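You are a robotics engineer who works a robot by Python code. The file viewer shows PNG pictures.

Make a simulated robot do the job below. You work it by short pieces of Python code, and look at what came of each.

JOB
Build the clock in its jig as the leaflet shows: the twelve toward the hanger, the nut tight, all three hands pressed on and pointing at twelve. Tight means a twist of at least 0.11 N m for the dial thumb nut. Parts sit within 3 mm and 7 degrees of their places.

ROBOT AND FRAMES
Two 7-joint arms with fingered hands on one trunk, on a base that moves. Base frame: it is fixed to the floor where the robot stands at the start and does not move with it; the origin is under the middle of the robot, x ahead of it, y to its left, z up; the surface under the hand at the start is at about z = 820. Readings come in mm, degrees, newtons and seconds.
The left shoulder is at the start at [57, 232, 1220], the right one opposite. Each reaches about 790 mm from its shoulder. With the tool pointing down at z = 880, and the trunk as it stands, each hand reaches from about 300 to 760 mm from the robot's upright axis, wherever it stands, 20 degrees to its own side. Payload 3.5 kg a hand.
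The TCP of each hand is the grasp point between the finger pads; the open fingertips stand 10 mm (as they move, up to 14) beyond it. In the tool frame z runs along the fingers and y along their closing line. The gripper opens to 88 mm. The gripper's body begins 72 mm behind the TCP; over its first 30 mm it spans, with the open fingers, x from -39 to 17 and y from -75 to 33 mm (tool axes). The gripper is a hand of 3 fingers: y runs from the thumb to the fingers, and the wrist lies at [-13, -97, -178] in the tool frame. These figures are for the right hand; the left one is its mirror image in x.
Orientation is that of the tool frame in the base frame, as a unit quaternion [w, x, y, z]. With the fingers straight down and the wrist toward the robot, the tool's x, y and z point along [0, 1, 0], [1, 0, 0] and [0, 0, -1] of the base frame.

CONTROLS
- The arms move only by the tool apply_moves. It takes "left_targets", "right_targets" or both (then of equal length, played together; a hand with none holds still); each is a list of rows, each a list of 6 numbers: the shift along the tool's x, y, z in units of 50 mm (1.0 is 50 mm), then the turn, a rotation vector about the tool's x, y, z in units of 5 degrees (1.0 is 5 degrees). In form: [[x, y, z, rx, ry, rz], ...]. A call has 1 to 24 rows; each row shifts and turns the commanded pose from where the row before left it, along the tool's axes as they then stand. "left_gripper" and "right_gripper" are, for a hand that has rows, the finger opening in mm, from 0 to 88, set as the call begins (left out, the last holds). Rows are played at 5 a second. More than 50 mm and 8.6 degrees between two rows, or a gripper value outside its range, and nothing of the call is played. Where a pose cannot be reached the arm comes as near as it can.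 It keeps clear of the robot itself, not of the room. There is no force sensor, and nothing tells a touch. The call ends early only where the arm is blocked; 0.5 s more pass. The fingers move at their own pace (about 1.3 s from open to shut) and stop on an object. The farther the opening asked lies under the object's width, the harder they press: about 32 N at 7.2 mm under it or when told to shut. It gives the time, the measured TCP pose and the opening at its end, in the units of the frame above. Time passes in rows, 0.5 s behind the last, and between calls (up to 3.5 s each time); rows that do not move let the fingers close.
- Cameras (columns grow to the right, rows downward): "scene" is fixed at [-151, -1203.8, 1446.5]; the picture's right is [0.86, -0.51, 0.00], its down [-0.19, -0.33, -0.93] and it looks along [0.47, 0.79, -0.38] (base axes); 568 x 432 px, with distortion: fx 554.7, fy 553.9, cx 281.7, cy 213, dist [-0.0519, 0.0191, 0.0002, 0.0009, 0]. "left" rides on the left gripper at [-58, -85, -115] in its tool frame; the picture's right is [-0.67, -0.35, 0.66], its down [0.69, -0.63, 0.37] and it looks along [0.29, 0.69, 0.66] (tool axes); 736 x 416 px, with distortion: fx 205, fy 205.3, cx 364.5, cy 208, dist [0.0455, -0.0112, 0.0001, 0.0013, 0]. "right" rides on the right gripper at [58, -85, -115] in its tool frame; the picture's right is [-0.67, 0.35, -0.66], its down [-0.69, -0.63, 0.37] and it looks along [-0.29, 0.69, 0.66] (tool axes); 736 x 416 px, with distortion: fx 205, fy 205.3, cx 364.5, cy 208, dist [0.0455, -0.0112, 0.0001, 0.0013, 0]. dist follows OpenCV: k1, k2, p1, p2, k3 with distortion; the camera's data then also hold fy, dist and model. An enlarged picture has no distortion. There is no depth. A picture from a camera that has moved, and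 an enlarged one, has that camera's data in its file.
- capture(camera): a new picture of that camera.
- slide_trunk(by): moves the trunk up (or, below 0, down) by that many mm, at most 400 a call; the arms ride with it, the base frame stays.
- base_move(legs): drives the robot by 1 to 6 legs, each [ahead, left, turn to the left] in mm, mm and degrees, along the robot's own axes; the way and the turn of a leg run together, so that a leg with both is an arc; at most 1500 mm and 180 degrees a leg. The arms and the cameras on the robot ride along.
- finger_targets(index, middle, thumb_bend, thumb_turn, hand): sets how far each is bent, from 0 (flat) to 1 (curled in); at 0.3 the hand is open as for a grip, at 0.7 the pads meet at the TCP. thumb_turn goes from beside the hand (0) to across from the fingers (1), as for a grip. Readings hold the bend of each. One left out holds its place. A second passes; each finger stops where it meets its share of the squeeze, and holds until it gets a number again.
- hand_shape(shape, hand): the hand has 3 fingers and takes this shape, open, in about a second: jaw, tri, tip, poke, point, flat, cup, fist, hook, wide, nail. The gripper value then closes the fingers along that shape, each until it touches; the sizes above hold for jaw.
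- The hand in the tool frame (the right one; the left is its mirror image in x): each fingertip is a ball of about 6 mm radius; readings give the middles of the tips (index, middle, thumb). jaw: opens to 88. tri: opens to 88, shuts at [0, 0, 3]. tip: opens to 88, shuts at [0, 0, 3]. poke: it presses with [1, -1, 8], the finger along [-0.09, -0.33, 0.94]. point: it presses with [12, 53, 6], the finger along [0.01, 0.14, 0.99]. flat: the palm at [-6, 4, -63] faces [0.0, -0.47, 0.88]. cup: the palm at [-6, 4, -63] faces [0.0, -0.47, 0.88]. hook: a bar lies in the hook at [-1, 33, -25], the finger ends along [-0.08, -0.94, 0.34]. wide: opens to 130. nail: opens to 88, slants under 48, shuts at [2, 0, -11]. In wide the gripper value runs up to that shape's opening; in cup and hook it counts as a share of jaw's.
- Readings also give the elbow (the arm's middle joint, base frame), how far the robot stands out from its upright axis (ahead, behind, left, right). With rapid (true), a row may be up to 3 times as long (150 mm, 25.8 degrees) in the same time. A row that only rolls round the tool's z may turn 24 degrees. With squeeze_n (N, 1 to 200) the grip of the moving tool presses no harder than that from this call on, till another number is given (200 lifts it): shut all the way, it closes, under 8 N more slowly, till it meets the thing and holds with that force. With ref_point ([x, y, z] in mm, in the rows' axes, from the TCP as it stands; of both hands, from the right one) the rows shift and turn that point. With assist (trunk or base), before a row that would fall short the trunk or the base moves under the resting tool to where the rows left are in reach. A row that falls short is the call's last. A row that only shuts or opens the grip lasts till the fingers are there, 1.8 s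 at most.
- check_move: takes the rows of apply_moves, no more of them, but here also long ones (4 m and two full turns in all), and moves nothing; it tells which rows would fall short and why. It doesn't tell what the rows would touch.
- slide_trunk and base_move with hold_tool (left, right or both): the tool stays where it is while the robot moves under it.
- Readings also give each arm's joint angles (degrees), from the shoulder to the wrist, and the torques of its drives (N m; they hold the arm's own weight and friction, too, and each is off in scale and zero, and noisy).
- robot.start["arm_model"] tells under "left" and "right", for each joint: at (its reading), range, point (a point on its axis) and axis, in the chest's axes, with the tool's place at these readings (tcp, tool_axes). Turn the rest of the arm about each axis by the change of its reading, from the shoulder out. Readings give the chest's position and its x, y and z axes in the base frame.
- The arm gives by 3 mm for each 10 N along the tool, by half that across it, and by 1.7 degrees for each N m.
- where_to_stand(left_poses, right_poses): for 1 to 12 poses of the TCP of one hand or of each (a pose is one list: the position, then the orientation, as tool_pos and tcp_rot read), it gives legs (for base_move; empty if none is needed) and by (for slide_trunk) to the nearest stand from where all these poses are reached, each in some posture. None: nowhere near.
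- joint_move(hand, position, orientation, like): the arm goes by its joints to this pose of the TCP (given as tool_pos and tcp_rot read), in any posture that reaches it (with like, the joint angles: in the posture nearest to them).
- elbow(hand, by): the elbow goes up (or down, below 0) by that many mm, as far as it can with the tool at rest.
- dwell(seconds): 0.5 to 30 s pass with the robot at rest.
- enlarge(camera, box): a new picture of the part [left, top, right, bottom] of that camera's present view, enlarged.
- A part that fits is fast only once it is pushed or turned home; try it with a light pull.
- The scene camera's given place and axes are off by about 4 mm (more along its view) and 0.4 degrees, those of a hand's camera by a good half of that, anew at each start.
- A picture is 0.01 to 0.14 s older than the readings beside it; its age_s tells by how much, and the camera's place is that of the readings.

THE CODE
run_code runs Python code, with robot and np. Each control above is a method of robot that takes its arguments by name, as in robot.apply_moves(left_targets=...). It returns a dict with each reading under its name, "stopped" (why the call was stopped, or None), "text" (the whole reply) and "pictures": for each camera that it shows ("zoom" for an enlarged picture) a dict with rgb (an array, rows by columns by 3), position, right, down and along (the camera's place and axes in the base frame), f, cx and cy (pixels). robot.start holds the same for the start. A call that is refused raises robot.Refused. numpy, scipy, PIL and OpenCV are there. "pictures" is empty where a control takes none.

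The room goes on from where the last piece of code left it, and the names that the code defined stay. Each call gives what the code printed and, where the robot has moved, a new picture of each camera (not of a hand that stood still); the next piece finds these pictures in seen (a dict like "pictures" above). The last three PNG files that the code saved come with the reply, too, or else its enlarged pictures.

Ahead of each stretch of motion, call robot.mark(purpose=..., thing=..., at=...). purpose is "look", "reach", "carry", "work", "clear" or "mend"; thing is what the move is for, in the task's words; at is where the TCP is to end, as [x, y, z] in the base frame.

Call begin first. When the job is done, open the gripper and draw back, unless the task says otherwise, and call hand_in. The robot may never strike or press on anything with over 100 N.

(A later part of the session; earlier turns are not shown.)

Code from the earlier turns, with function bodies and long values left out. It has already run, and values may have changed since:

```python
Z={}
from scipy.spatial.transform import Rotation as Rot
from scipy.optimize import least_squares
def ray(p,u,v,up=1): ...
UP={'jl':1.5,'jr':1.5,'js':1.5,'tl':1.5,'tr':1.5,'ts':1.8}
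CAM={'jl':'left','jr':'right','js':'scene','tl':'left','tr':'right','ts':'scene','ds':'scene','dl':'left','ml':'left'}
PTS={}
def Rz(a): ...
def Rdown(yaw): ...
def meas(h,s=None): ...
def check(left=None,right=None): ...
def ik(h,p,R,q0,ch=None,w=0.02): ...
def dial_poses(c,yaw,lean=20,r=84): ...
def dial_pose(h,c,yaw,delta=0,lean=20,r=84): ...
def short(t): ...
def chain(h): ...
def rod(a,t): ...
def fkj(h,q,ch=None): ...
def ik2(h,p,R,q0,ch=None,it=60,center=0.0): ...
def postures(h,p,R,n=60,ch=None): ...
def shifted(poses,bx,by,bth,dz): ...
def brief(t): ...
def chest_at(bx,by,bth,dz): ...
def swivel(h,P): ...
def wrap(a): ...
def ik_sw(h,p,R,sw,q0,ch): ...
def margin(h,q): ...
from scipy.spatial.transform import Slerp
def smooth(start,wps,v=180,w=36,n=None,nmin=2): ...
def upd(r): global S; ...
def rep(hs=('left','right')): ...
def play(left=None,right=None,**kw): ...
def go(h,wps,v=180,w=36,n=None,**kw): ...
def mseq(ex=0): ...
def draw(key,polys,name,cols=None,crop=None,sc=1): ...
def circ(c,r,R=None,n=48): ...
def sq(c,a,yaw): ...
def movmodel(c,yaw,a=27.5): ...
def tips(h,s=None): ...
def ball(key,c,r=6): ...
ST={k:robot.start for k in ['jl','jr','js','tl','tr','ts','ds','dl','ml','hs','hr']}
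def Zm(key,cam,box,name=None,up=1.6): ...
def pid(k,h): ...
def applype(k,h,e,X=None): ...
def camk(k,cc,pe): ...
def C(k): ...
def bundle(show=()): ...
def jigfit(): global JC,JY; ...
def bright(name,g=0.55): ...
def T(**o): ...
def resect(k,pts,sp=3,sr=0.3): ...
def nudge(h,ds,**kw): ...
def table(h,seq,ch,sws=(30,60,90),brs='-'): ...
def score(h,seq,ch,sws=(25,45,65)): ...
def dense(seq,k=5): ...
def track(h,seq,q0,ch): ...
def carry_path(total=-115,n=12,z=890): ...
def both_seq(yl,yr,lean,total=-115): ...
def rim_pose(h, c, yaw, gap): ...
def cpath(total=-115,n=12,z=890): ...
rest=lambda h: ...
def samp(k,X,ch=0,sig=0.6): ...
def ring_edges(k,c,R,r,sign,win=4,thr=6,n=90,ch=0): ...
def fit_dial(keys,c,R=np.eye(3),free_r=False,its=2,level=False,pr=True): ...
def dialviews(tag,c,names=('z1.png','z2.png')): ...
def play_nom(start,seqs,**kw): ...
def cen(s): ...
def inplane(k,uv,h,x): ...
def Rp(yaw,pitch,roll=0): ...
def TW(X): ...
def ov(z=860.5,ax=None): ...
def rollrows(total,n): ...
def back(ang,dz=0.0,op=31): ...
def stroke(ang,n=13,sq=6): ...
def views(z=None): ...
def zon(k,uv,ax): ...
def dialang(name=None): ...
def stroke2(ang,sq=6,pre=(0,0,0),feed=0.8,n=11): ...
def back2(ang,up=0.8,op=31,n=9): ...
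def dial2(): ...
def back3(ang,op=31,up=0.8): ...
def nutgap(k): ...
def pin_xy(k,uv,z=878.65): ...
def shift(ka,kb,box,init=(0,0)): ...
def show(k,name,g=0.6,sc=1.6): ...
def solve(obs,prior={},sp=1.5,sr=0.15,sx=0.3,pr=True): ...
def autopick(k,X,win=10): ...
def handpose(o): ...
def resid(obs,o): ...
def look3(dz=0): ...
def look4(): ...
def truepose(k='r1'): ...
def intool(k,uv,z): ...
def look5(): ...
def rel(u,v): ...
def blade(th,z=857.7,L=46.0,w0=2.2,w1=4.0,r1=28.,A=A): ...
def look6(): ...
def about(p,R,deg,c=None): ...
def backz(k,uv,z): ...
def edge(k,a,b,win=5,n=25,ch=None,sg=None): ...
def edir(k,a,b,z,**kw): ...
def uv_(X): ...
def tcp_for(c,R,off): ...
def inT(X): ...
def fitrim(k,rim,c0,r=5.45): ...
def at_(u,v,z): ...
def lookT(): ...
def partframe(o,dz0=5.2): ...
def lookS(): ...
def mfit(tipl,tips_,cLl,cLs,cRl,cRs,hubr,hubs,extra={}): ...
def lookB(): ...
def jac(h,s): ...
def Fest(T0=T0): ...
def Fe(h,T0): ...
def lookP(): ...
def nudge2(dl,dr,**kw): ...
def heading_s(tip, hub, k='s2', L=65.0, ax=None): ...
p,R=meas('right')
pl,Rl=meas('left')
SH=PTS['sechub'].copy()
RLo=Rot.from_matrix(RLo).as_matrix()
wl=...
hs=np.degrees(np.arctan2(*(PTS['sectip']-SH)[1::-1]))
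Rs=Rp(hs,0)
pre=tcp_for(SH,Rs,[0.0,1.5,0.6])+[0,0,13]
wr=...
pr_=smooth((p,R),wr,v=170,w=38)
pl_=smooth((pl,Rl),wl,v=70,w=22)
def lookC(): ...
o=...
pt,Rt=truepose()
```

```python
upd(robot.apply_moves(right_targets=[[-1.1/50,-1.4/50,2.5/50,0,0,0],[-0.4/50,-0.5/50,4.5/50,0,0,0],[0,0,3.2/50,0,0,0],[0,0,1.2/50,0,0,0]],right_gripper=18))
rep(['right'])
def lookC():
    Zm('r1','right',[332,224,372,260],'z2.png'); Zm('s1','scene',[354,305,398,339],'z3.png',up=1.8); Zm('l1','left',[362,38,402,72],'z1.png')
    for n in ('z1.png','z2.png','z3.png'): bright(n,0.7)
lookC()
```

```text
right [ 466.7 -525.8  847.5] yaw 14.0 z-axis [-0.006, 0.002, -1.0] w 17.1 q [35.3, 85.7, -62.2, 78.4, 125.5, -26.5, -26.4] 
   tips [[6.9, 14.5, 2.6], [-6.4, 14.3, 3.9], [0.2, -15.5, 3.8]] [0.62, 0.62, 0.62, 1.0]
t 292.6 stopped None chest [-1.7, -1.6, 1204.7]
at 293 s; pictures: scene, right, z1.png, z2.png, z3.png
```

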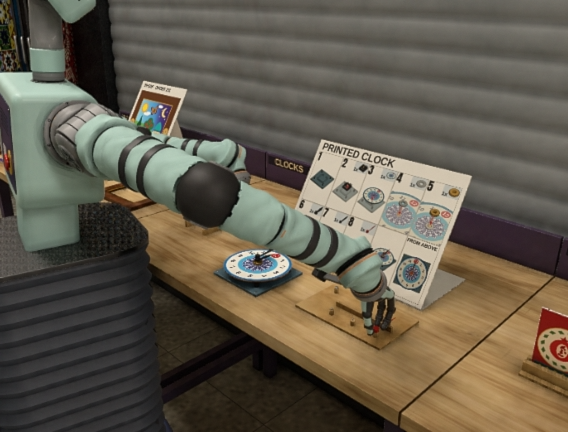

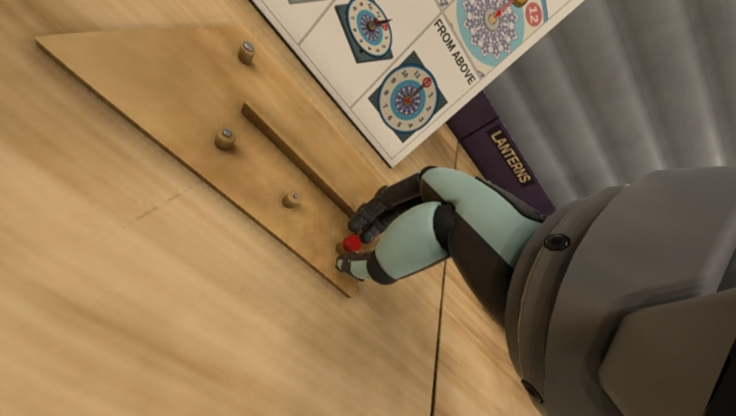

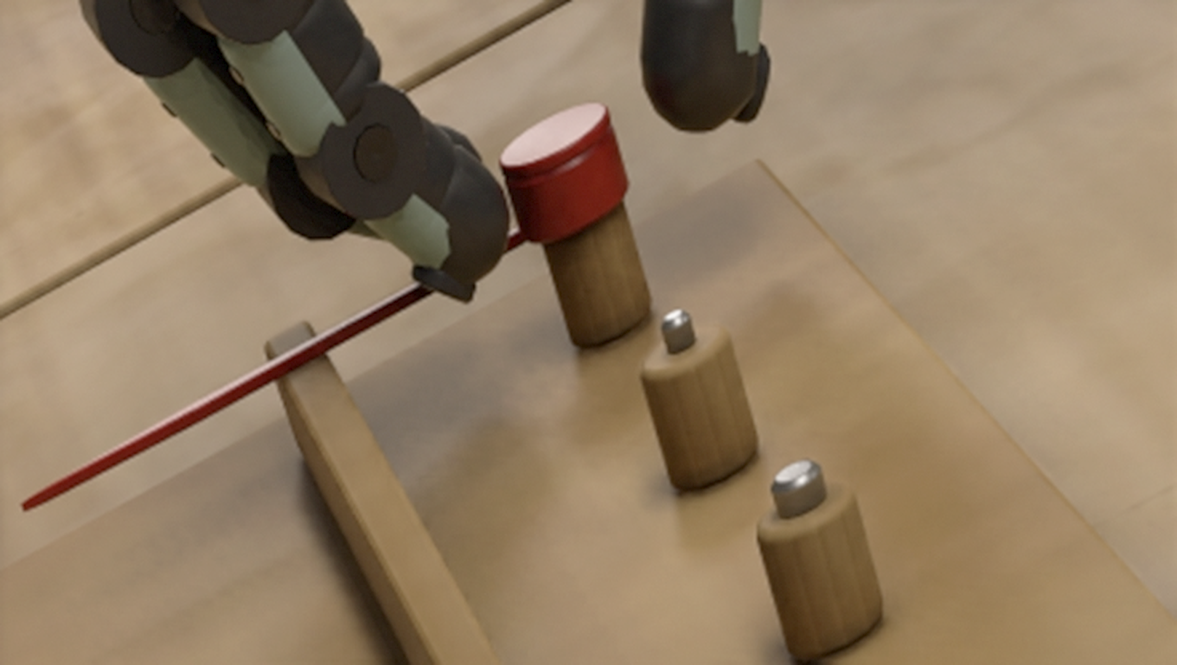

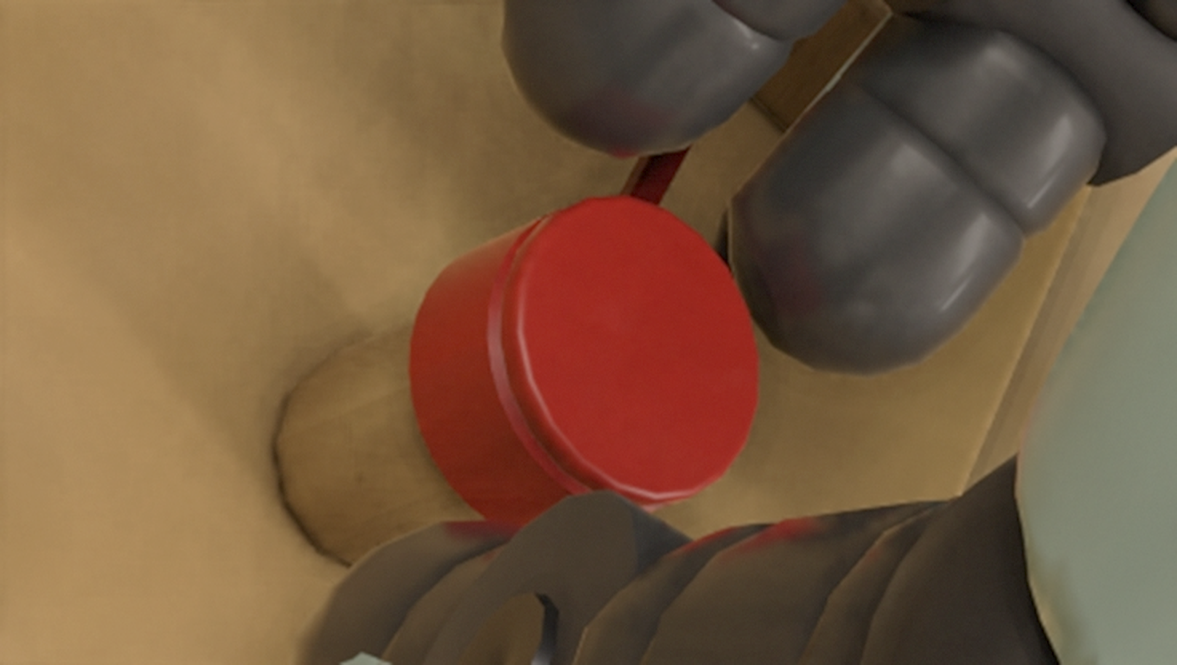

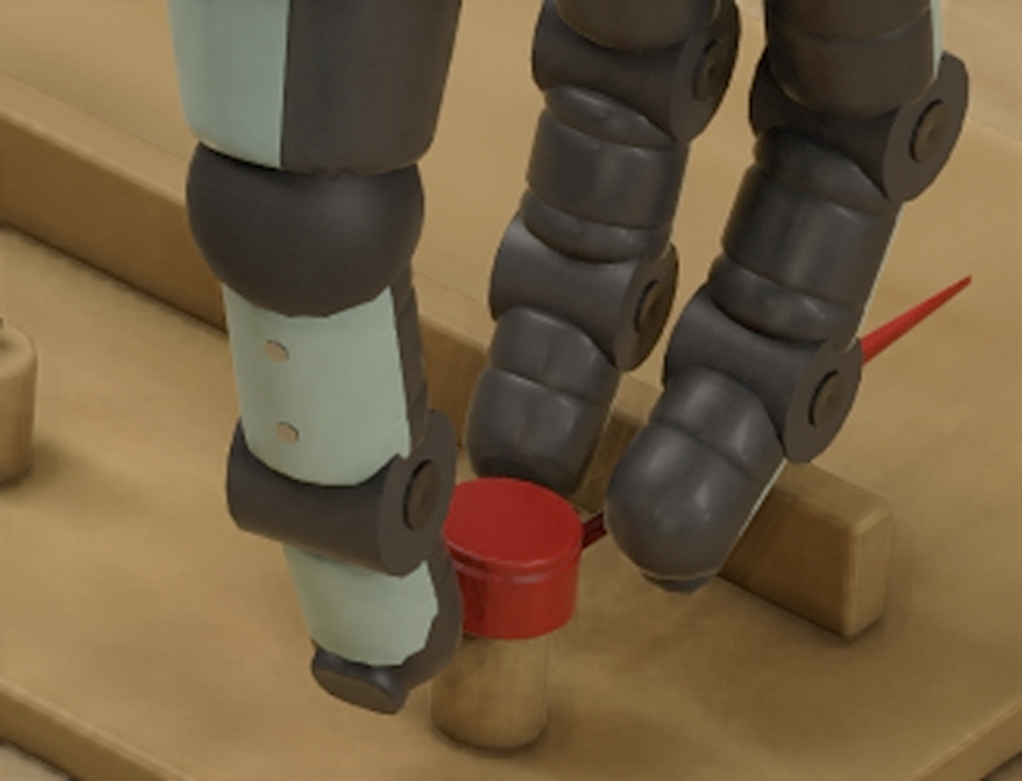

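```python
o=solve(dict(cap=dict(r1=(638,346),s1=(505,519),l1=(555,134)),tip=dict(l1=(24,505),s1=(970,277)),peg3=dict(l1=(676,316)),peg2=dict(l1=(795,471)),
 index=dict(r1=(625,32),s1=(534,437),l1=(455,222)),middle=dict(r1=(856,245),s1=(674,507)),thumb=dict(l1=(697,74),s1=(393,615))),prior=dict(peg2=PTS['peg2'],peg3=PTS['peg3']),sx=0.25)
pt,Rt=truepose(); print(pt,{n:inT(o[n]) for n in ('cap','tip','index','middle','thumb')})
```

```text
('right', 466.7, -525.8, 847.5) [ 0.23 -1.32  1.47  0.04 -0.03 -0.05]
('left', 444.3, -23.3, 868.2) [ 0.04  0.17 -0.99  0.    0.03  0.1 ]
{'cap': array([ 469.18, -524.27,  845.54]), 'tip': array([ 535.7 , -508.01,  838.44]), 'peg3': array([ 455.22, -471.28,  840.33]), 'peg2': array([ 442.02, -417.98,  840.46]), 'index': array([ 480.32, -514.59,  844.14]), 'middle': array([ 483.87, -528.77,  844.33]), 'thumb': array([ 453.35, -528.81,  843.89])} rms 0.56 max 1.8
[ 466.63 -524.74  848.72] {'cap': array([-0.2,  2.6,  3.2]), 'tip': array([-0.4, 71.1, 10. ]), 'index': array([ 6.5, 15.8,  4.5]), 'middle': array([-8.1, 15.8,  4.3]), 'thumb': array([ -0.8, -13.8,   4.9])}
at 293 s; pictures: none, as the robot has not moved
```

```python
upd(robot.apply_moves(right_targets=[[0.5/50,0.4/50,1.3/50,0,0,0]]))
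nudge('right',[[0,0,0]],grip=0,squeeze_n=3)
rep(['right']); lookC()
```

```text
right [ 467.5 -525.6  846.4] yaw 14.0 z-axis [-0.006, 0.002, -1.0] w 5.8 q [35.2, 85.4, -62.1, 78.1, 125.4, -26.5, -26.5] 
   tips [[8.1, 9.2, 4.2], [-7.7, 9.2, 2.6], [0.0, -10.0, 3.0]] [0.66, 0.68, 0.67, 1.0]
t 294.2 stopped None chest [-2.0, -1.6, 1204.7]
at 294 s; pictures: scene, right, z1.png, z2.png, z3.png
```

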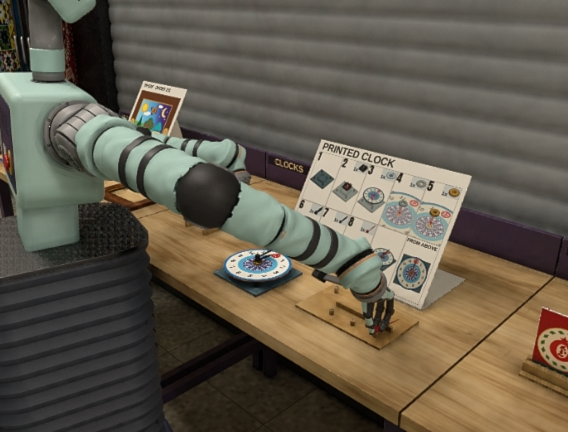

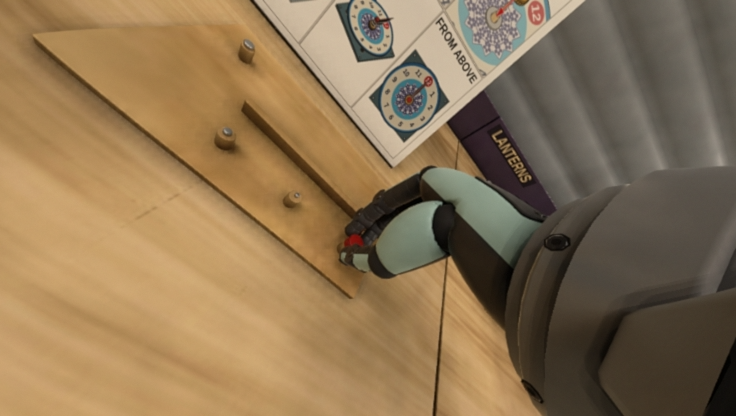

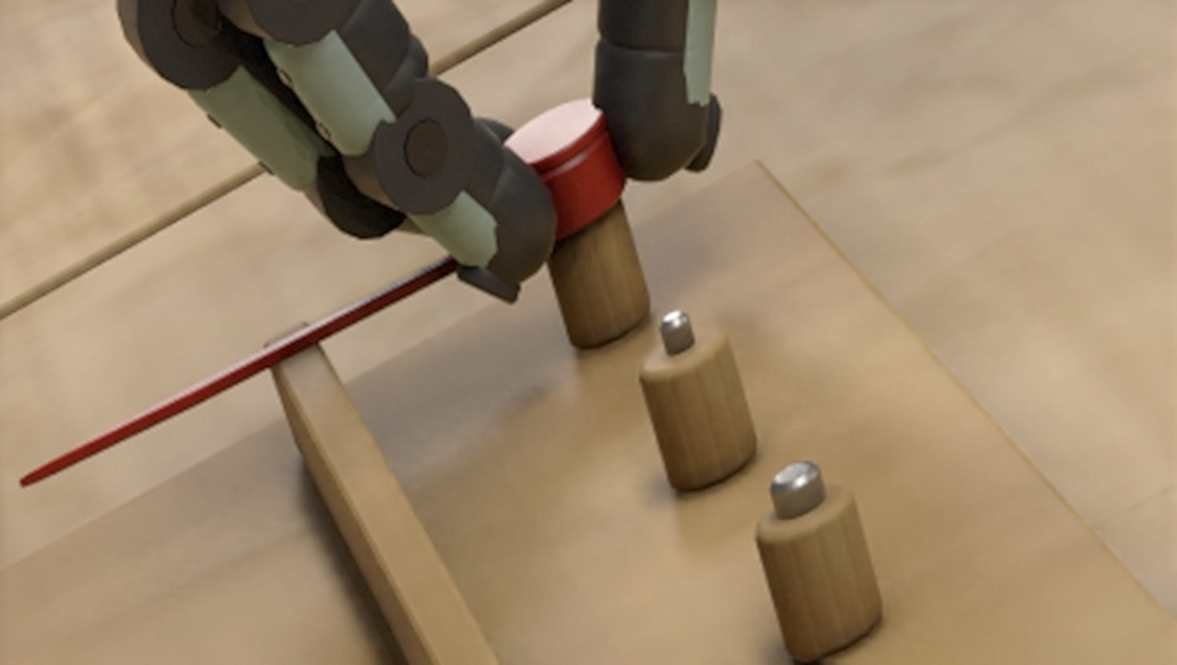

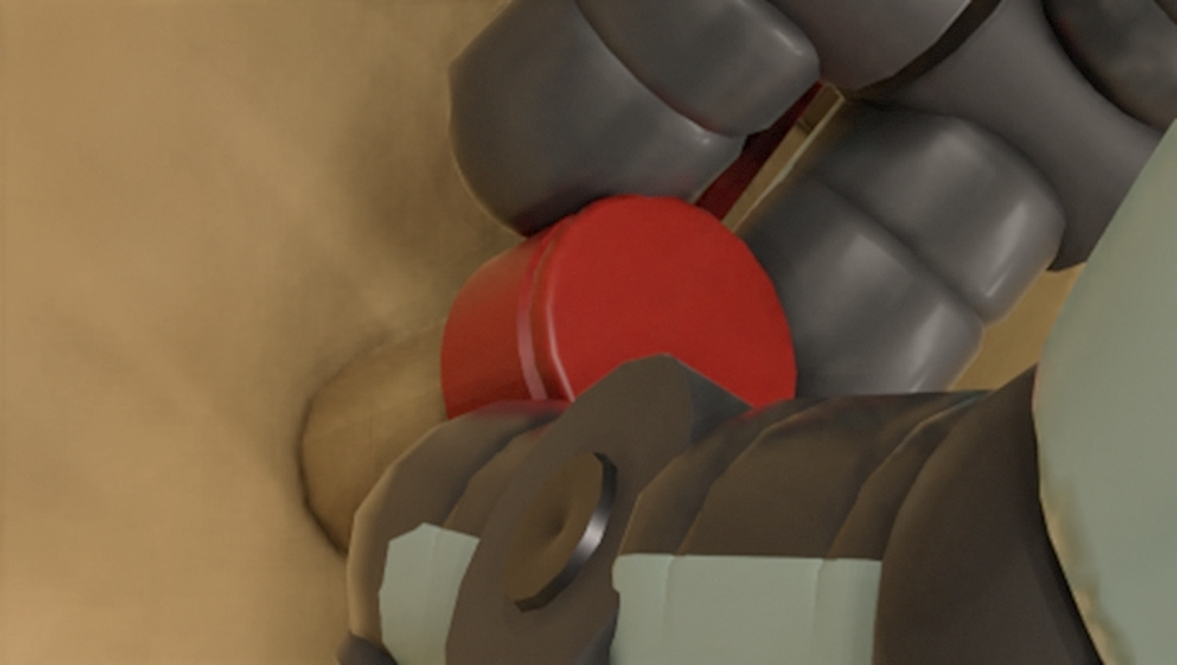

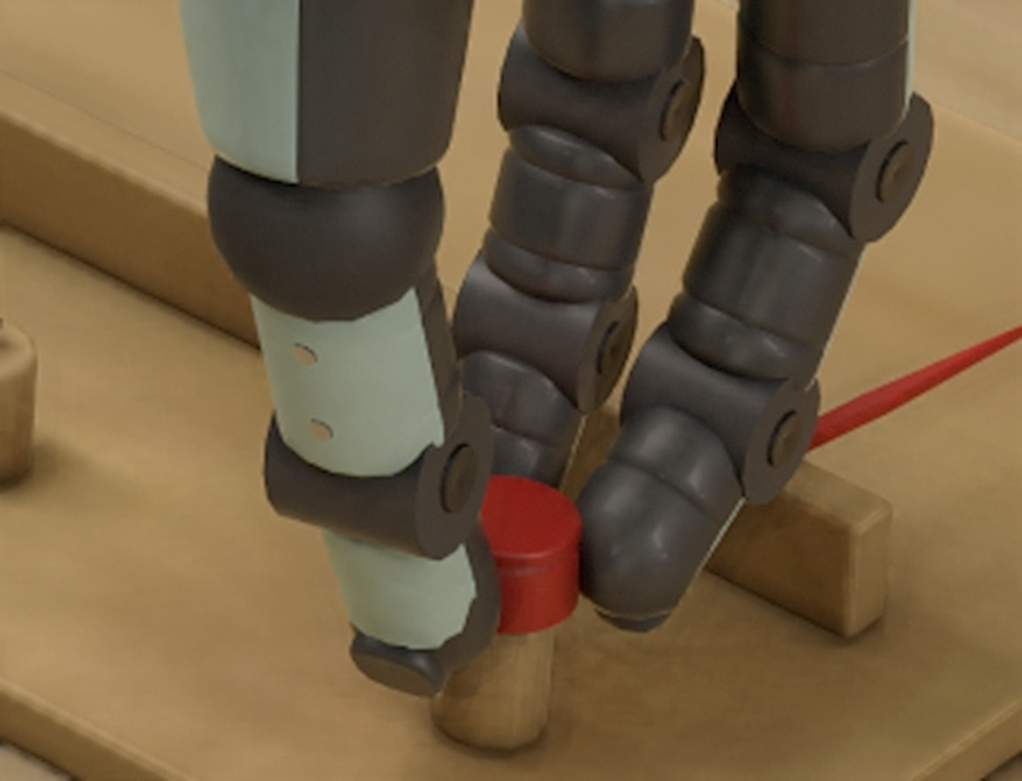

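```python
Zm('s3','scene',[362,305,406,339],'z3.png',up=1.8); bright('z3.png',0.7)
def redtip(k,near,rad=40):
    p=C(k); im=p['rgb'].astype(float); up=UP[k]
    m=(im[...,0]>1.9*im[...,1]+10)&(im[...,0]>1.9*im[...,2]+10); ys,xs=np.nonzero(m); P=np.stack([(xs+.5)*up-.5,(ys+.5)*up-.5],1)
    P=P[np.linalg.norm(P-near,axis=1)<rad]; return P
ss=autopick('s3',SH+68.3*Rz(5)[:,0]+[0,0,-6.9]); P=redtip('s3',np.array(ss),90); print(ss,P[P[:,0].argmax()])
```

```text
(np.float64(875.0), np.float64(329.0)) [859.  317.2]
at 294 s; pictures: z3.png
```

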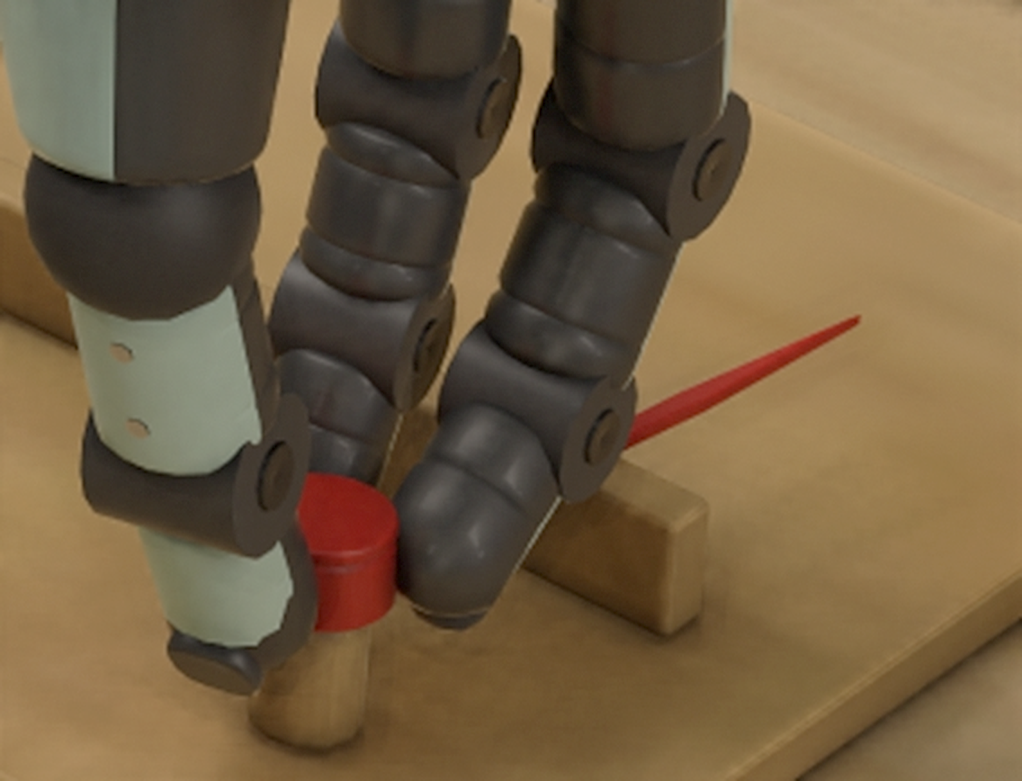

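```python
o=solve(dict(cap=dict(r1=(673,341),s1=(504,516),l1=(554,131)),tip=dict(l1=(22,482),s3=(859,317)),peg3=dict(l1=(676,316)),peg2=dict(l1=(795,471))),prior=dict(peg2=PTS['peg2'],peg3=PTS['peg3']),sx=0.25)
pt,Rt=truepose(); CAP_T=Rt.T@(o['cap']-pt); d=o['tip']-o['cap']; hd=np.degrees(np.arctan2(d[1],d[0])); print(pt,CAP_T,hd,d,np.linalg.norm(d[:2]))
p,R=meas('right'); off=p-pt; print(off)
Rf=Rz(16.0-hd)@R
tgt=np.array([399.0,-181.2,890.5])-Rf@CAP_T+off*0.6
wp=[(p+[0,0,7],R),(p+[-1,4,24],R),(np.array([440,-400,892.]),Rz(3)@R),(np.array([403,-215,899.]),Rf),(tgt+[0,-3,3],Rf),(tgt,Rf)]
print(check(right=wp+[(tgt-[0,0,14],Rf)]))
robot.mark(purpose='carry',thing='second hand',at=[float(v) for v in tgt-[0,0,10]])
path=[(p+[0,0,2.5],R)]+smooth((p+[0,0,2.5],R),wp,v=160)
play(right=path)
rep(['right'])
def lookE():
    Zm('r1','right',[326,224,372,266],'z2.png'); Zm('s2','scene',[248,234,290,266],'z3.png',up=1.8); Zm('l2','left',[362,78,446,138],'z1.png')
    for n in ('z1.png','z2.png','z3.png'): bright(n,0.65)
lookE()
```

```text
('right', 467.5, -525.6, 846.4) [-0.34  0.33 -0.39 -0.    0.    0.  ]
('left', 444.1, -23.3, 868.3) [ 0.42  0.34 -0.86  0.02  0.01  0.05]
{'cap': array([ 468.92, -524.28,  845.77]), 'tip': array([ 536.81, -516.09,  838.33]), 'peg3': array([ 455.16, -471.28,  840.33]), 'peg2': array([ 441.98, -417.98,  840.45])} rms 0.22 max 0.6
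[ 466.76 -524.49  846.26] [-0.31  2.15  0.48] 6.880019244618562 [67.89  8.19 -7.44] 68.38364757148712
[ 0.74 -1.11  0.14]
every row is in reach
right fingertips at the last pose, as now bent (base frame): [[403.0, -172.0, 872.0], [409.0, -185.0, 873.0], [389.0, -185.0, 873.0]]
right [ 399.8 -182.2  889. ] yaw 23.0 z-axis [-0.001, 0.003, -1.0] w 5.3 q [48.5, 69.5, -67.8, 131.1, 49.8, -67.7, 81.6] 
   tips [[8.1, 9.2, 4.2], [-7.7, 9.2, 2.6], [0.7, -9.3, 3.2]] [0.66, 0.68, 0.68, 1.0]
t 298.3 stopped None chest [-2.2, -2.1, 1204.0]
at 298 s; pictures: scene, right, z1.png, z2.png, z3.png
```

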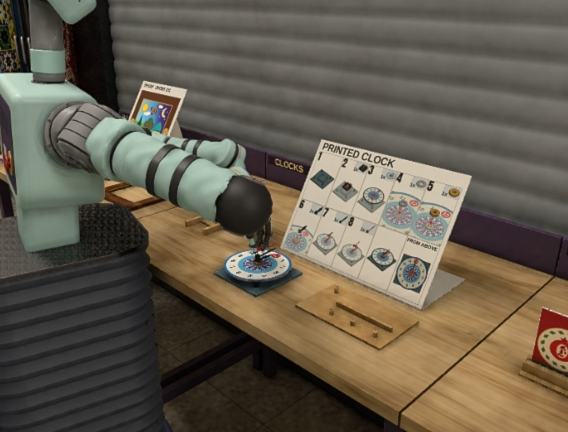

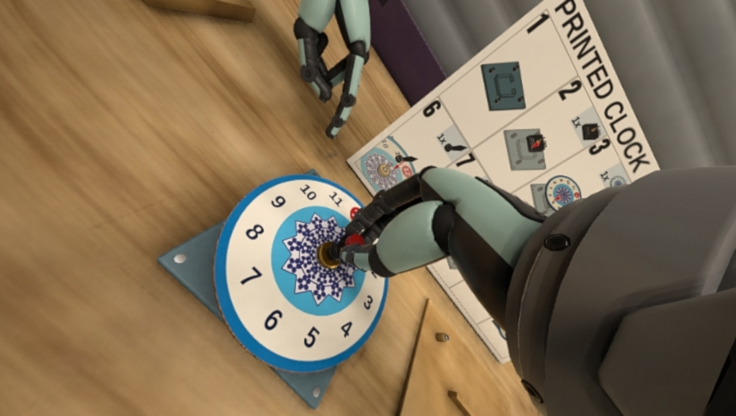

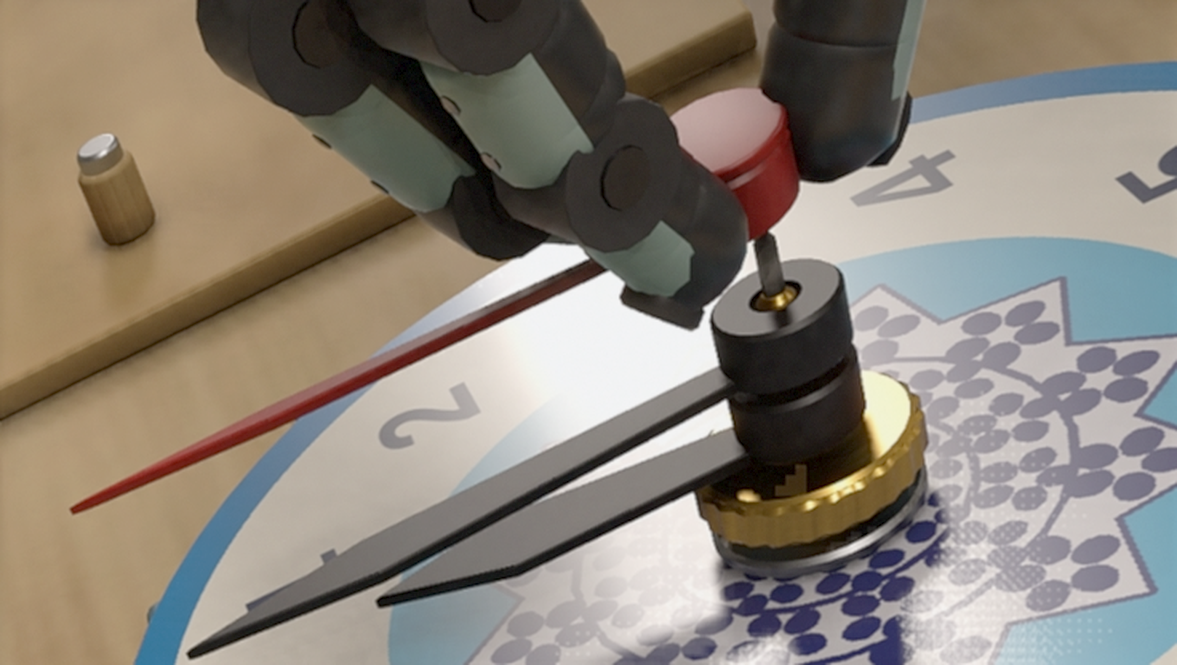

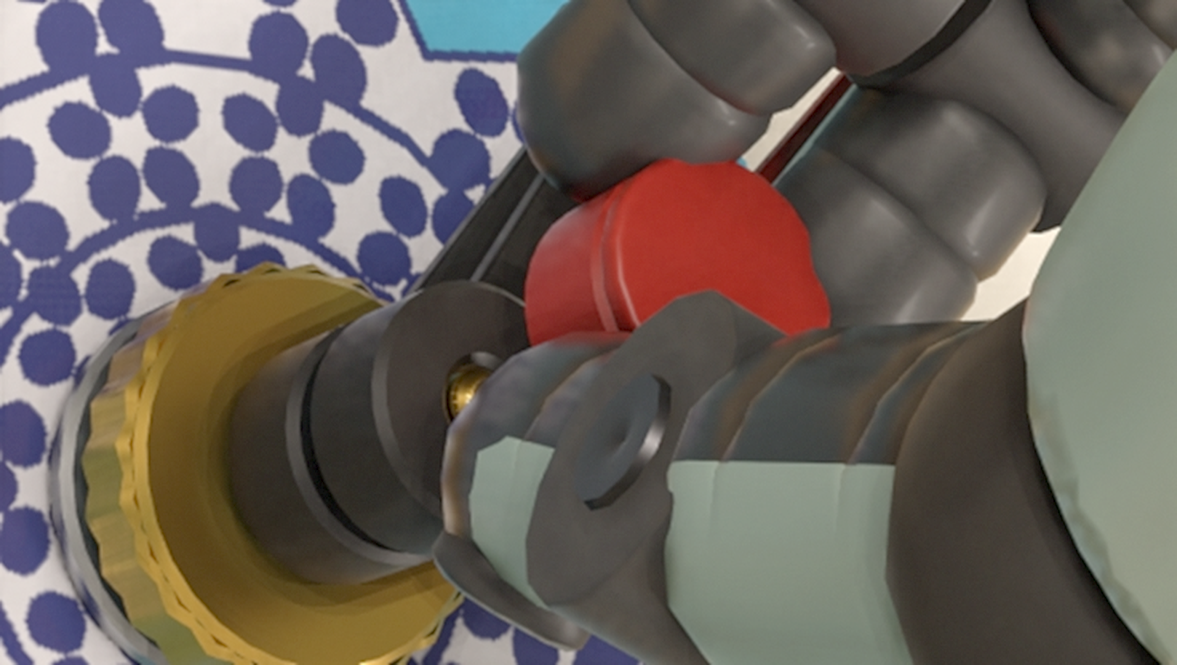

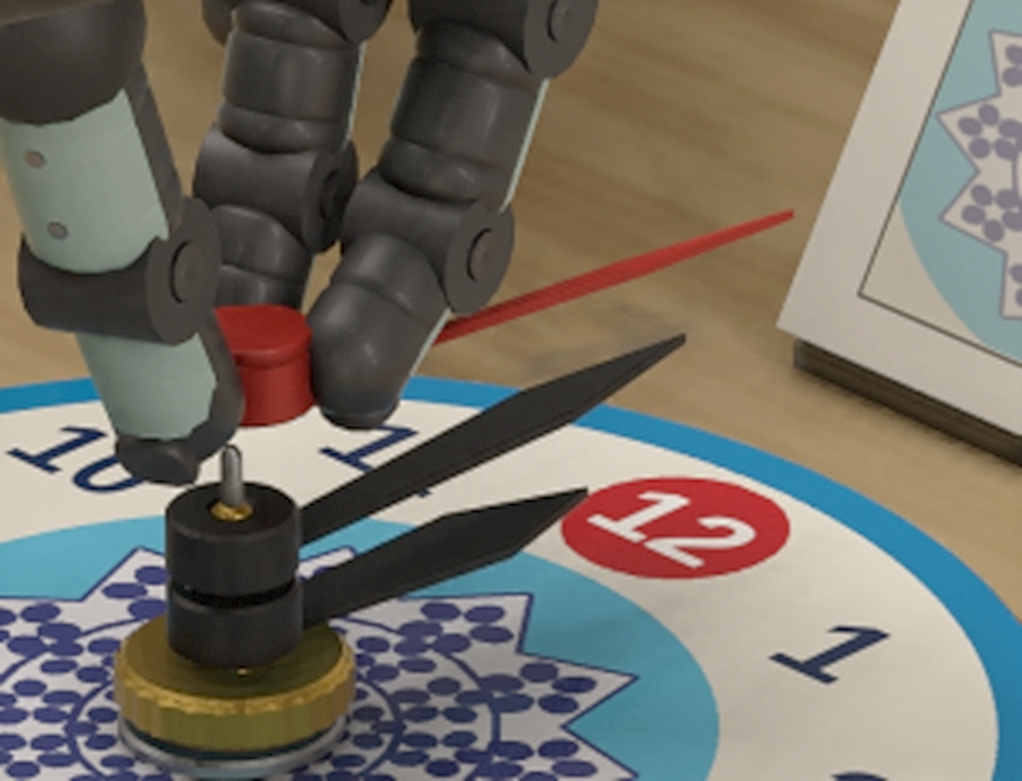

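```python
ob=dict(cap=dict(r1=(723,283),s2=(247,329),l2=(727,131)),tip=dict(l2=(72,509),s2=(793,212)),peg1=dict(l2=(99,146)),
 pin=dict(s2=(230,449)),mh=dict(s2=(232,510),l2=(775,296),r1=(480,400)),mtip=dict(s2=(684,336),l2=(189,651)),htip=dict(s2=(586,490),l2=(380,599)))
o=solve(ob,prior=dict(pin=np.array([399.0,-181.3,878.1]),mh=np.array([399.05,-181.3,871.5]),peg1=PTS['peg1']),sx=0.3)
d=o['tip']-o['cap']; print('second',np.degrees(np.arctan2(d[1],d[0])),d,'cap-axis',o['cap']-o['mh'])
for n in ('mtip','htip'): d=o[n]-o['mh']; print(n,np.degrees(np.arctan2(d[1],d[0])),d)
pt,Rt=truepose(); print(pt,inT(o['cap']))
for k,n in (('r1','z2.png'),('s2','z3.png'),('l2','z1.png')):
    draw(k,[circ(o['cap'],6.2),circ(o['cap']-[0,0,8.2],6.6),circ(o['mh'],6.0),o['pin']],n); bright(n,0.65)
```

```text
('right', 399.8, -182.2, 889.0) [ 0.42 -0.48 -0.34 -0.03 -0.01  0.  ]
('left', 444.1, -22.9, 868.3) [ 0.79 -0.08 -0.73  0.    0.15  0.03]
{'cap': array([ 400.92, -180.6 ,  889.65]), 'tip': array([ 468.9 , -168.41,  881.2 ]), 'peg1': array([ 502.5 , -351.55,  840.46]), 'pin': array([ 398.92, -181.25,  878.1 ]), 'mh': array([ 399.07, -181.27,  871.72]), 'mtip': array([ 461.11, -160.69,  866.5 ]), 'htip': array([ 443.36, -171.93,  858.71])} rms 0.67 max 2.4
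second 10.171476200484857 [67.98 12.2  -8.45] cap-axis [ 1.85  0.66 17.93]
mtip 18.351766589666415 [62.05 20.58 -5.22]
htip 11.903961194567417 [ 44.29   9.34 -13.01]
[ 399.16 -181.04  888.85] [-0.3  1.8 -0.8]
at 298 s; pictures: z2.png, z3.png, z1.png
```

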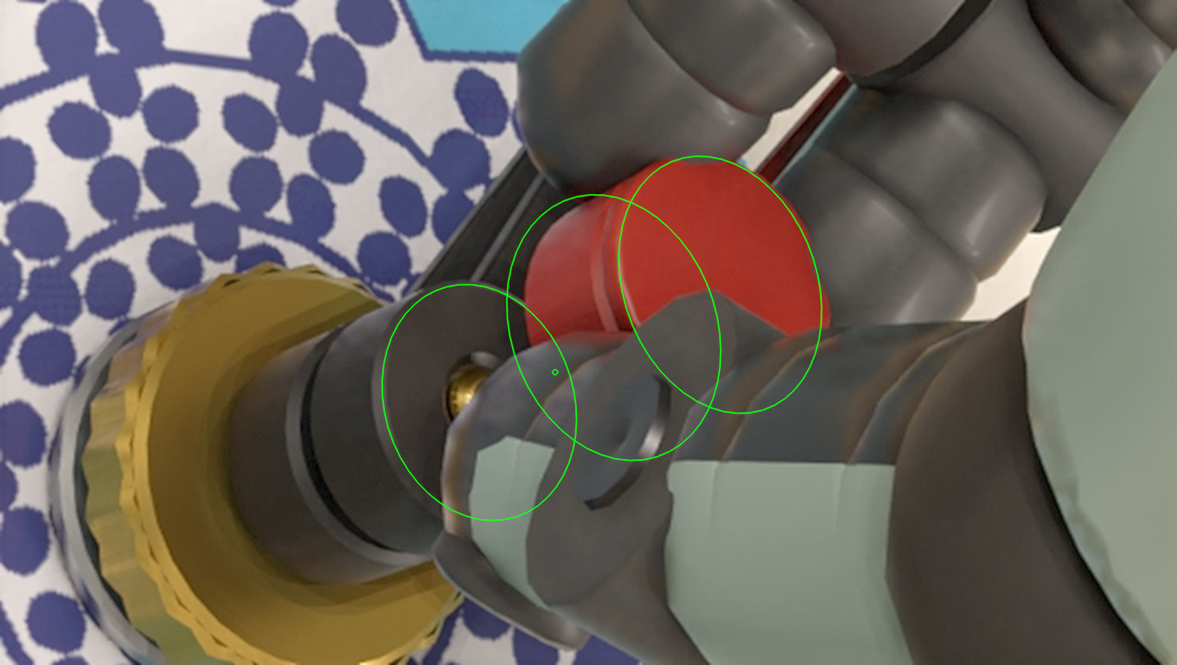

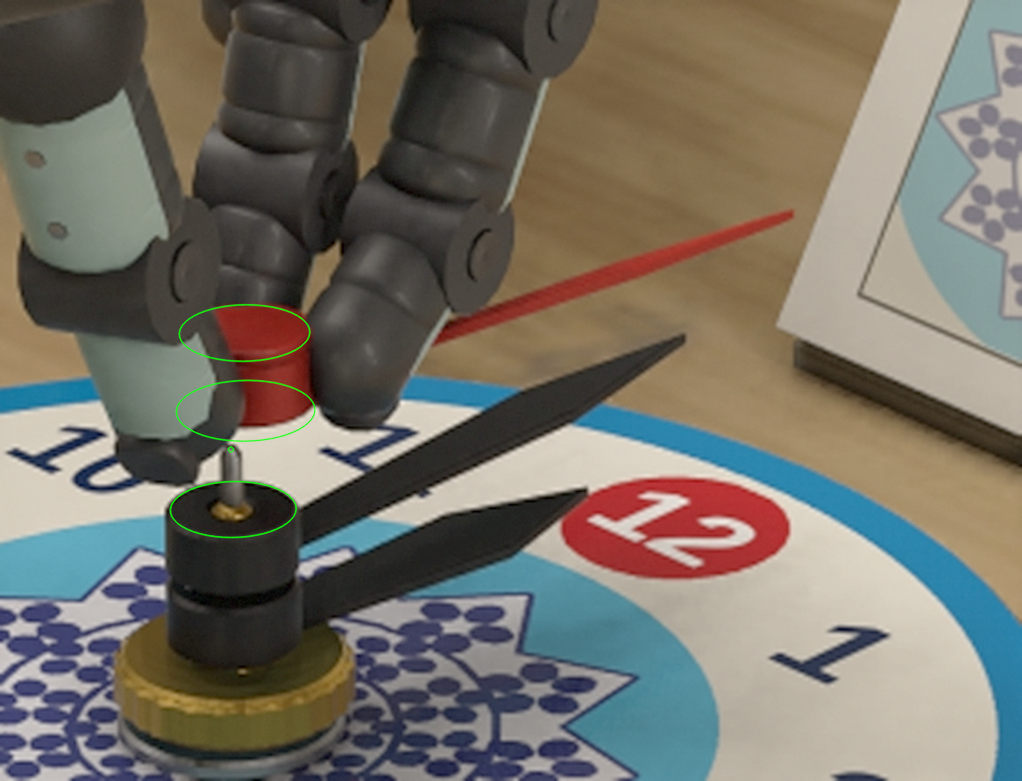

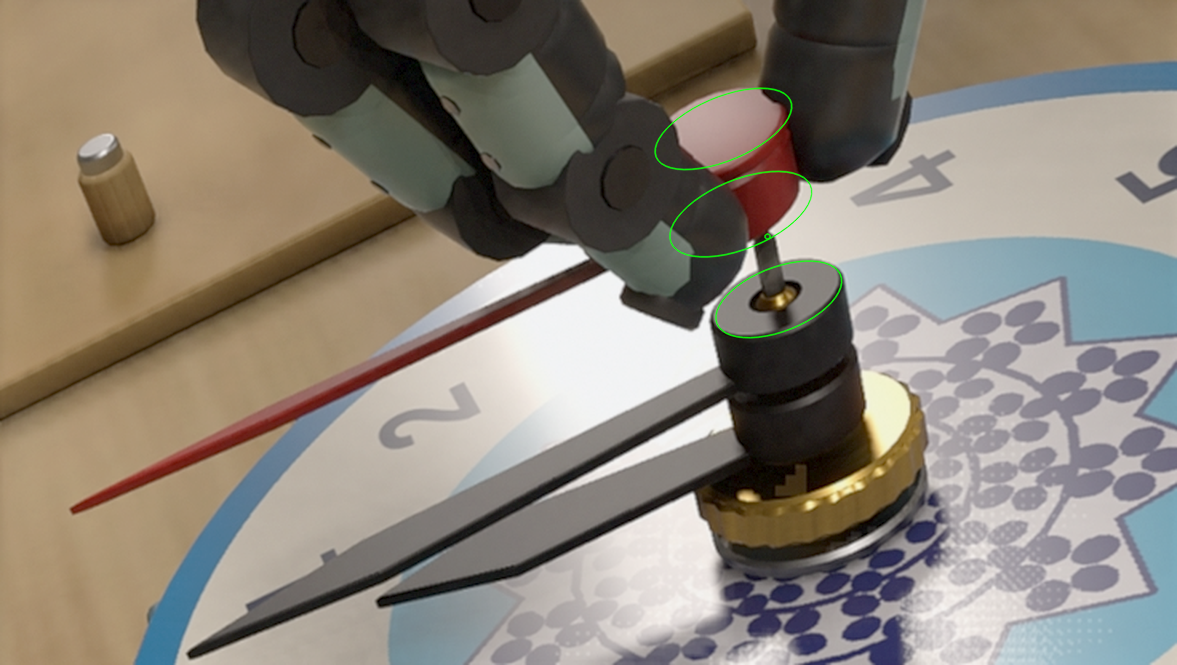

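```python
Zm('s3','scene',[251,243,263,255],'z3.png',up=1.8); Zm('l3','left',[408,84,430,108],'z1.png'); Zm('r3','right',[335,230,368,258],'z2.png')
for n in ('z1.png','z2.png','z3.png'): bright(n,0.6)
```

```text
at 298 s; pictures: z1.png, z2.png, z3.png
```

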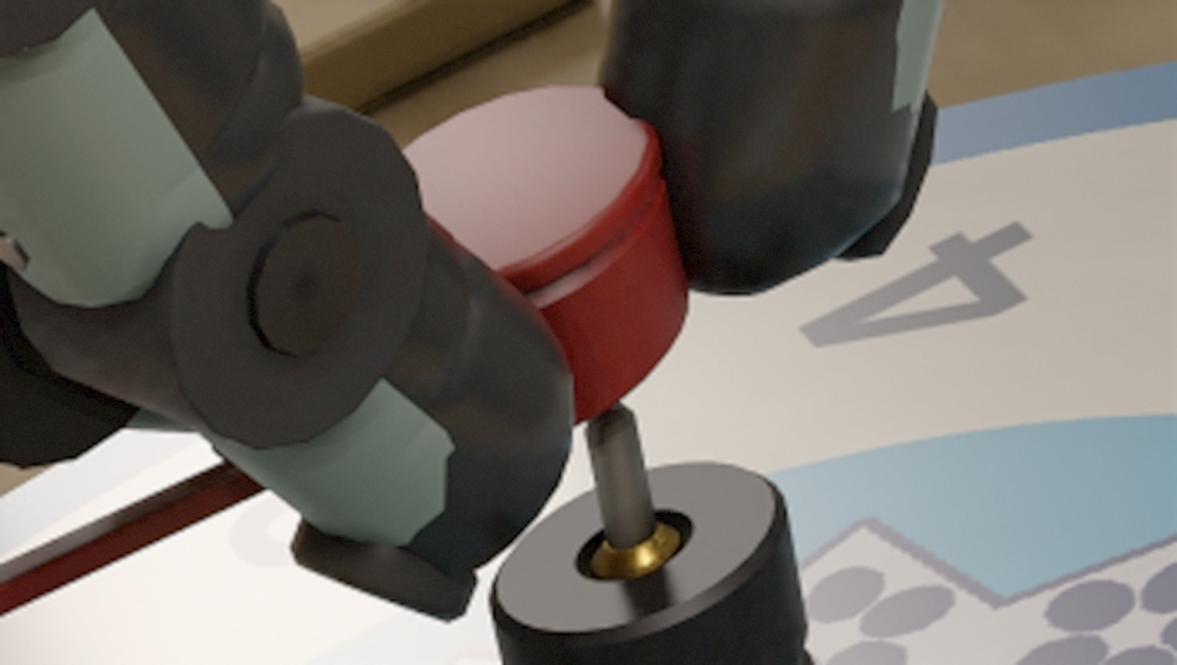

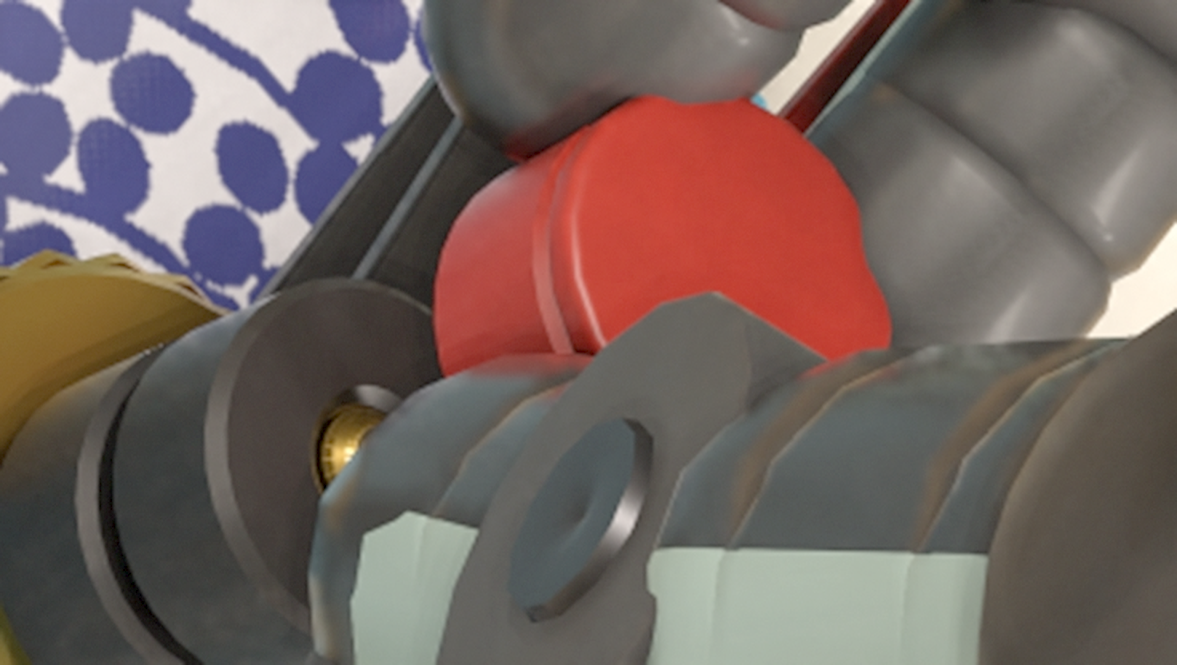

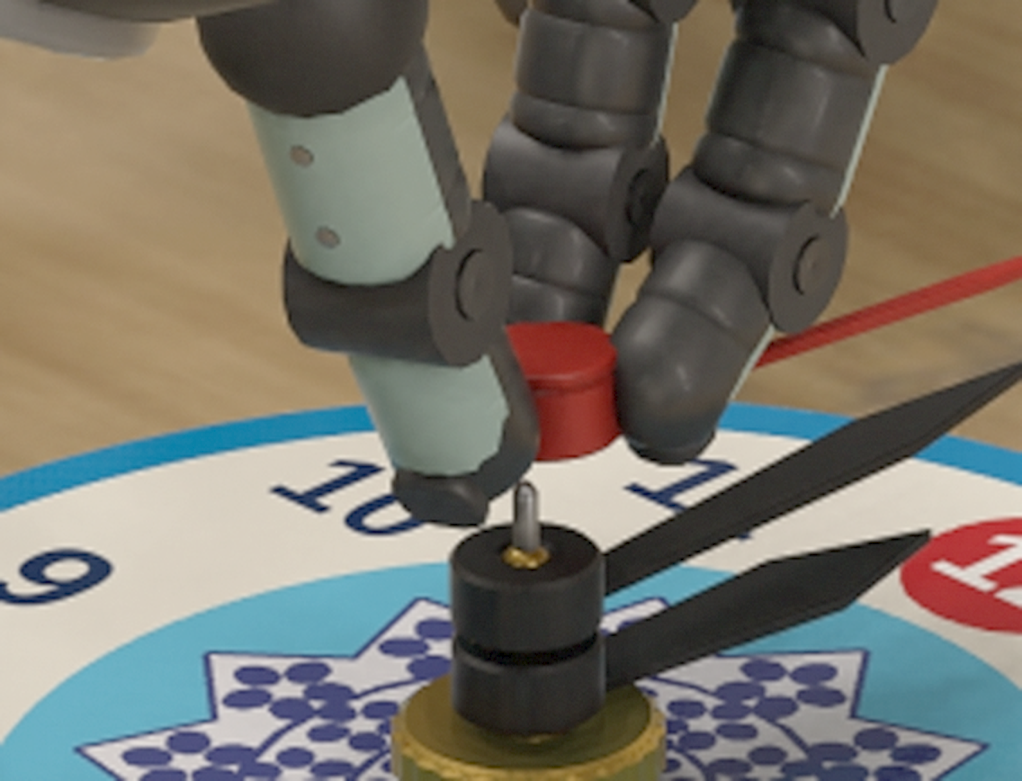

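```python
def capfit(top,bot,mrim,pins,c0,d_tip=None,rt=5.95,rb=6.2,H=7.1):
    keys=sorted(set(top)|set(bot)|set(mrim)); pids=[k for k in keys if CAM[k]!='scene']
    base={k:C(k) for k in keys}
    def rad(k,uv,c,n,dp):
        o_,d=ray(base[k],*uv,UP[k]); o_=o_+dp.get(k,0); P=o_+d*((c-o_)@n)/(d@n); return np.linalg.norm(P-c)
    def f(x):
        c=x[:3]; n=np.array([x[3],x[4],1.]); n/=np.linalg.norm(n); m=x[5:8]; dp={k:x[11+3*i:14+3*i] for i,k in enumerate(pids)}; out=[]
        for k in top: out+=[(rad(k,uv,c,n,dp)-x[8])/0.15 for uv in top[k]]
        for k in bot: out+=[(rad(k,uv,c-n*x[10],n,dp)-x[9])/0.15 for uv in bot[k]]
        for k in mrim: out+=[(rad(k,uv,m,np.array([0,0,1.]),dp)-5.93)/0.15 for uv in mrim[k]]
        for k,(uv,dz) in pins.items():
            o_,d=ray(base[k],*uv,UP[k]); o_=o_+dp.get(k,0); v=m+[0,0,dz]-o_; out+=list((v-d*(v@d)/(d@d))/0.12)
        out+=list((m-[399.05,-181.3,871.6])/0.3)+[(x[8]-rt)/0.1,(x[9]-rb)/0.1,(x[10]-H)/0.2]+list(x[11:]/1.0)+[x[3]/0.1,x[4]/0.1]
        return np.array(out)
    s=least_squares(f,np.r_[c0,0,0,399.05,-181.3,871.6,rt,rb,H,np.zeros(3*len(pids))],loss='soft_l1'); x=s.x; n=np.array([x[3],x[4],1.]); n/=np.linalg.norm(n)
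    print('top',x[:3],'n',n.round(3),'m',x[5:8],'r',x[8:11],'dp',x[11:],'rms',np.sqrt(np.mean(s.fun**2)).round(2))
    b=x[:3]-n*x[10]; print('bottom - axis',b-x[5:8],'top - axis',x[:3]-x[5:8]); return x[:3],n,b,x[5:8]
top=dict(l3=[(420,137),(470,106),(520,89),(565,85),(647,135),(635,177),(595,220),(545,253),(500,270)],r3=[(577,190),(575,250),(590,315),(600,340),(790,124),(835,170),(886,310),(889,340)],s3=[(520,324),(560,322),(595,329),(612,350),(590,368),(545,377)])
bot=dict(l3=[(686,300),(672,345),(640,382),(590,418)],r3=[(436,290),(440,260),(455,222),(490,185),(440,360)],s3=[(545,461),(575,458),(600,449),(617,437)])
mrim=dict(l3=[(497,595),(520,626),(580,634),(660,616),(740,568),(774,515),(760,477),(705,463),(655,468),(535,530)],r3=[(226,430),(236,365),(280,305),(345,283),(400,293),(240,520),(280,595)],s3=[(455,555),(480,530),(570,528),(600,555),(575,581),(525,589),(480,581)])
pins=dict(s3=((526,484),6.55),l3=((611,410),6.55))
ct,cn,cb,mm=capfit(top,bot,mrim,pins,o['cap'])
```

```text
top [ 401.33 -180.09  889.67] n [-0.01  0.08  1.  ] m [ 399.07 -181.3   871.68] r [6.13 6.22 7.55] dp [-0.17 -0.39 -0.34  0.03  0.16  0.02] rms 1.06
bottom - axis [ 2.3   0.62 10.47] top - axis [ 2.26  1.21 17.99]
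at 298 s; pictures: none, as the robot has not moved
```

```python
def movecap(b_now,n_now,dyaw,b_to,fl=0.85):
    p,R=meas('right'); pt,_=truepose()
    dR=Rz(dyaw)@Rot.from_rotvec(np.cross(n_now,[0,0,1])*fl).as_matrix()
    pn=b_to+dR@(pt-b_now)
    return p+(pn-pt),dR@R
n_=np.array([0.005,0.075,1.]); n_/=np.linalg.norm(n_)
q,Rq=movecap(cb,n_,6.0,mm+[0,0,8.2]); print(q-meas('right')[0])
go('right',[(q,Rq)],n=2)
rep(['right'])
def lookF():
    Zm('s3','scene',[251,243,263,255],'z3.png',up=1.8); Zm('l3','left',[408,84,430,108],'z1.png'); Zm('r3','right',[335,230,368,258],'z2.png'); Z['r1']=Z['r3']; UP['r1']=UP['r3']; ST['r1']=ST['r3']
    Zm('s2','scene',[248,234,290,266],None,up=1.8); Zm('l2','left',[362,78,446,138],None)
    for n in ('z1.png','z2.png','z3.png'): bright(n,0.6)
lookF()
```

```text
[-2.23 -1.28 -2.31]
right [ 396.9 -184.7  887.5] yaw 28.9 z-axis [-0.005, 0.063, -0.998] w 5.3 q [47.3, 72.9, -67.8, 129.7, 49.2, -54.8, 71.3] 
   tips [[8.1, 9.2, 4.2], [-7.7, 9.2, 2.6], [0.7, -9.3, 3.2]] [0.66, 0.68, 0.68, 1.0]
t 299.2 stopped None chest [-2.3, -2.2, 1204.0]
at 299 s; pictures: scene, right, z1.png, z2.png, z3.png
```

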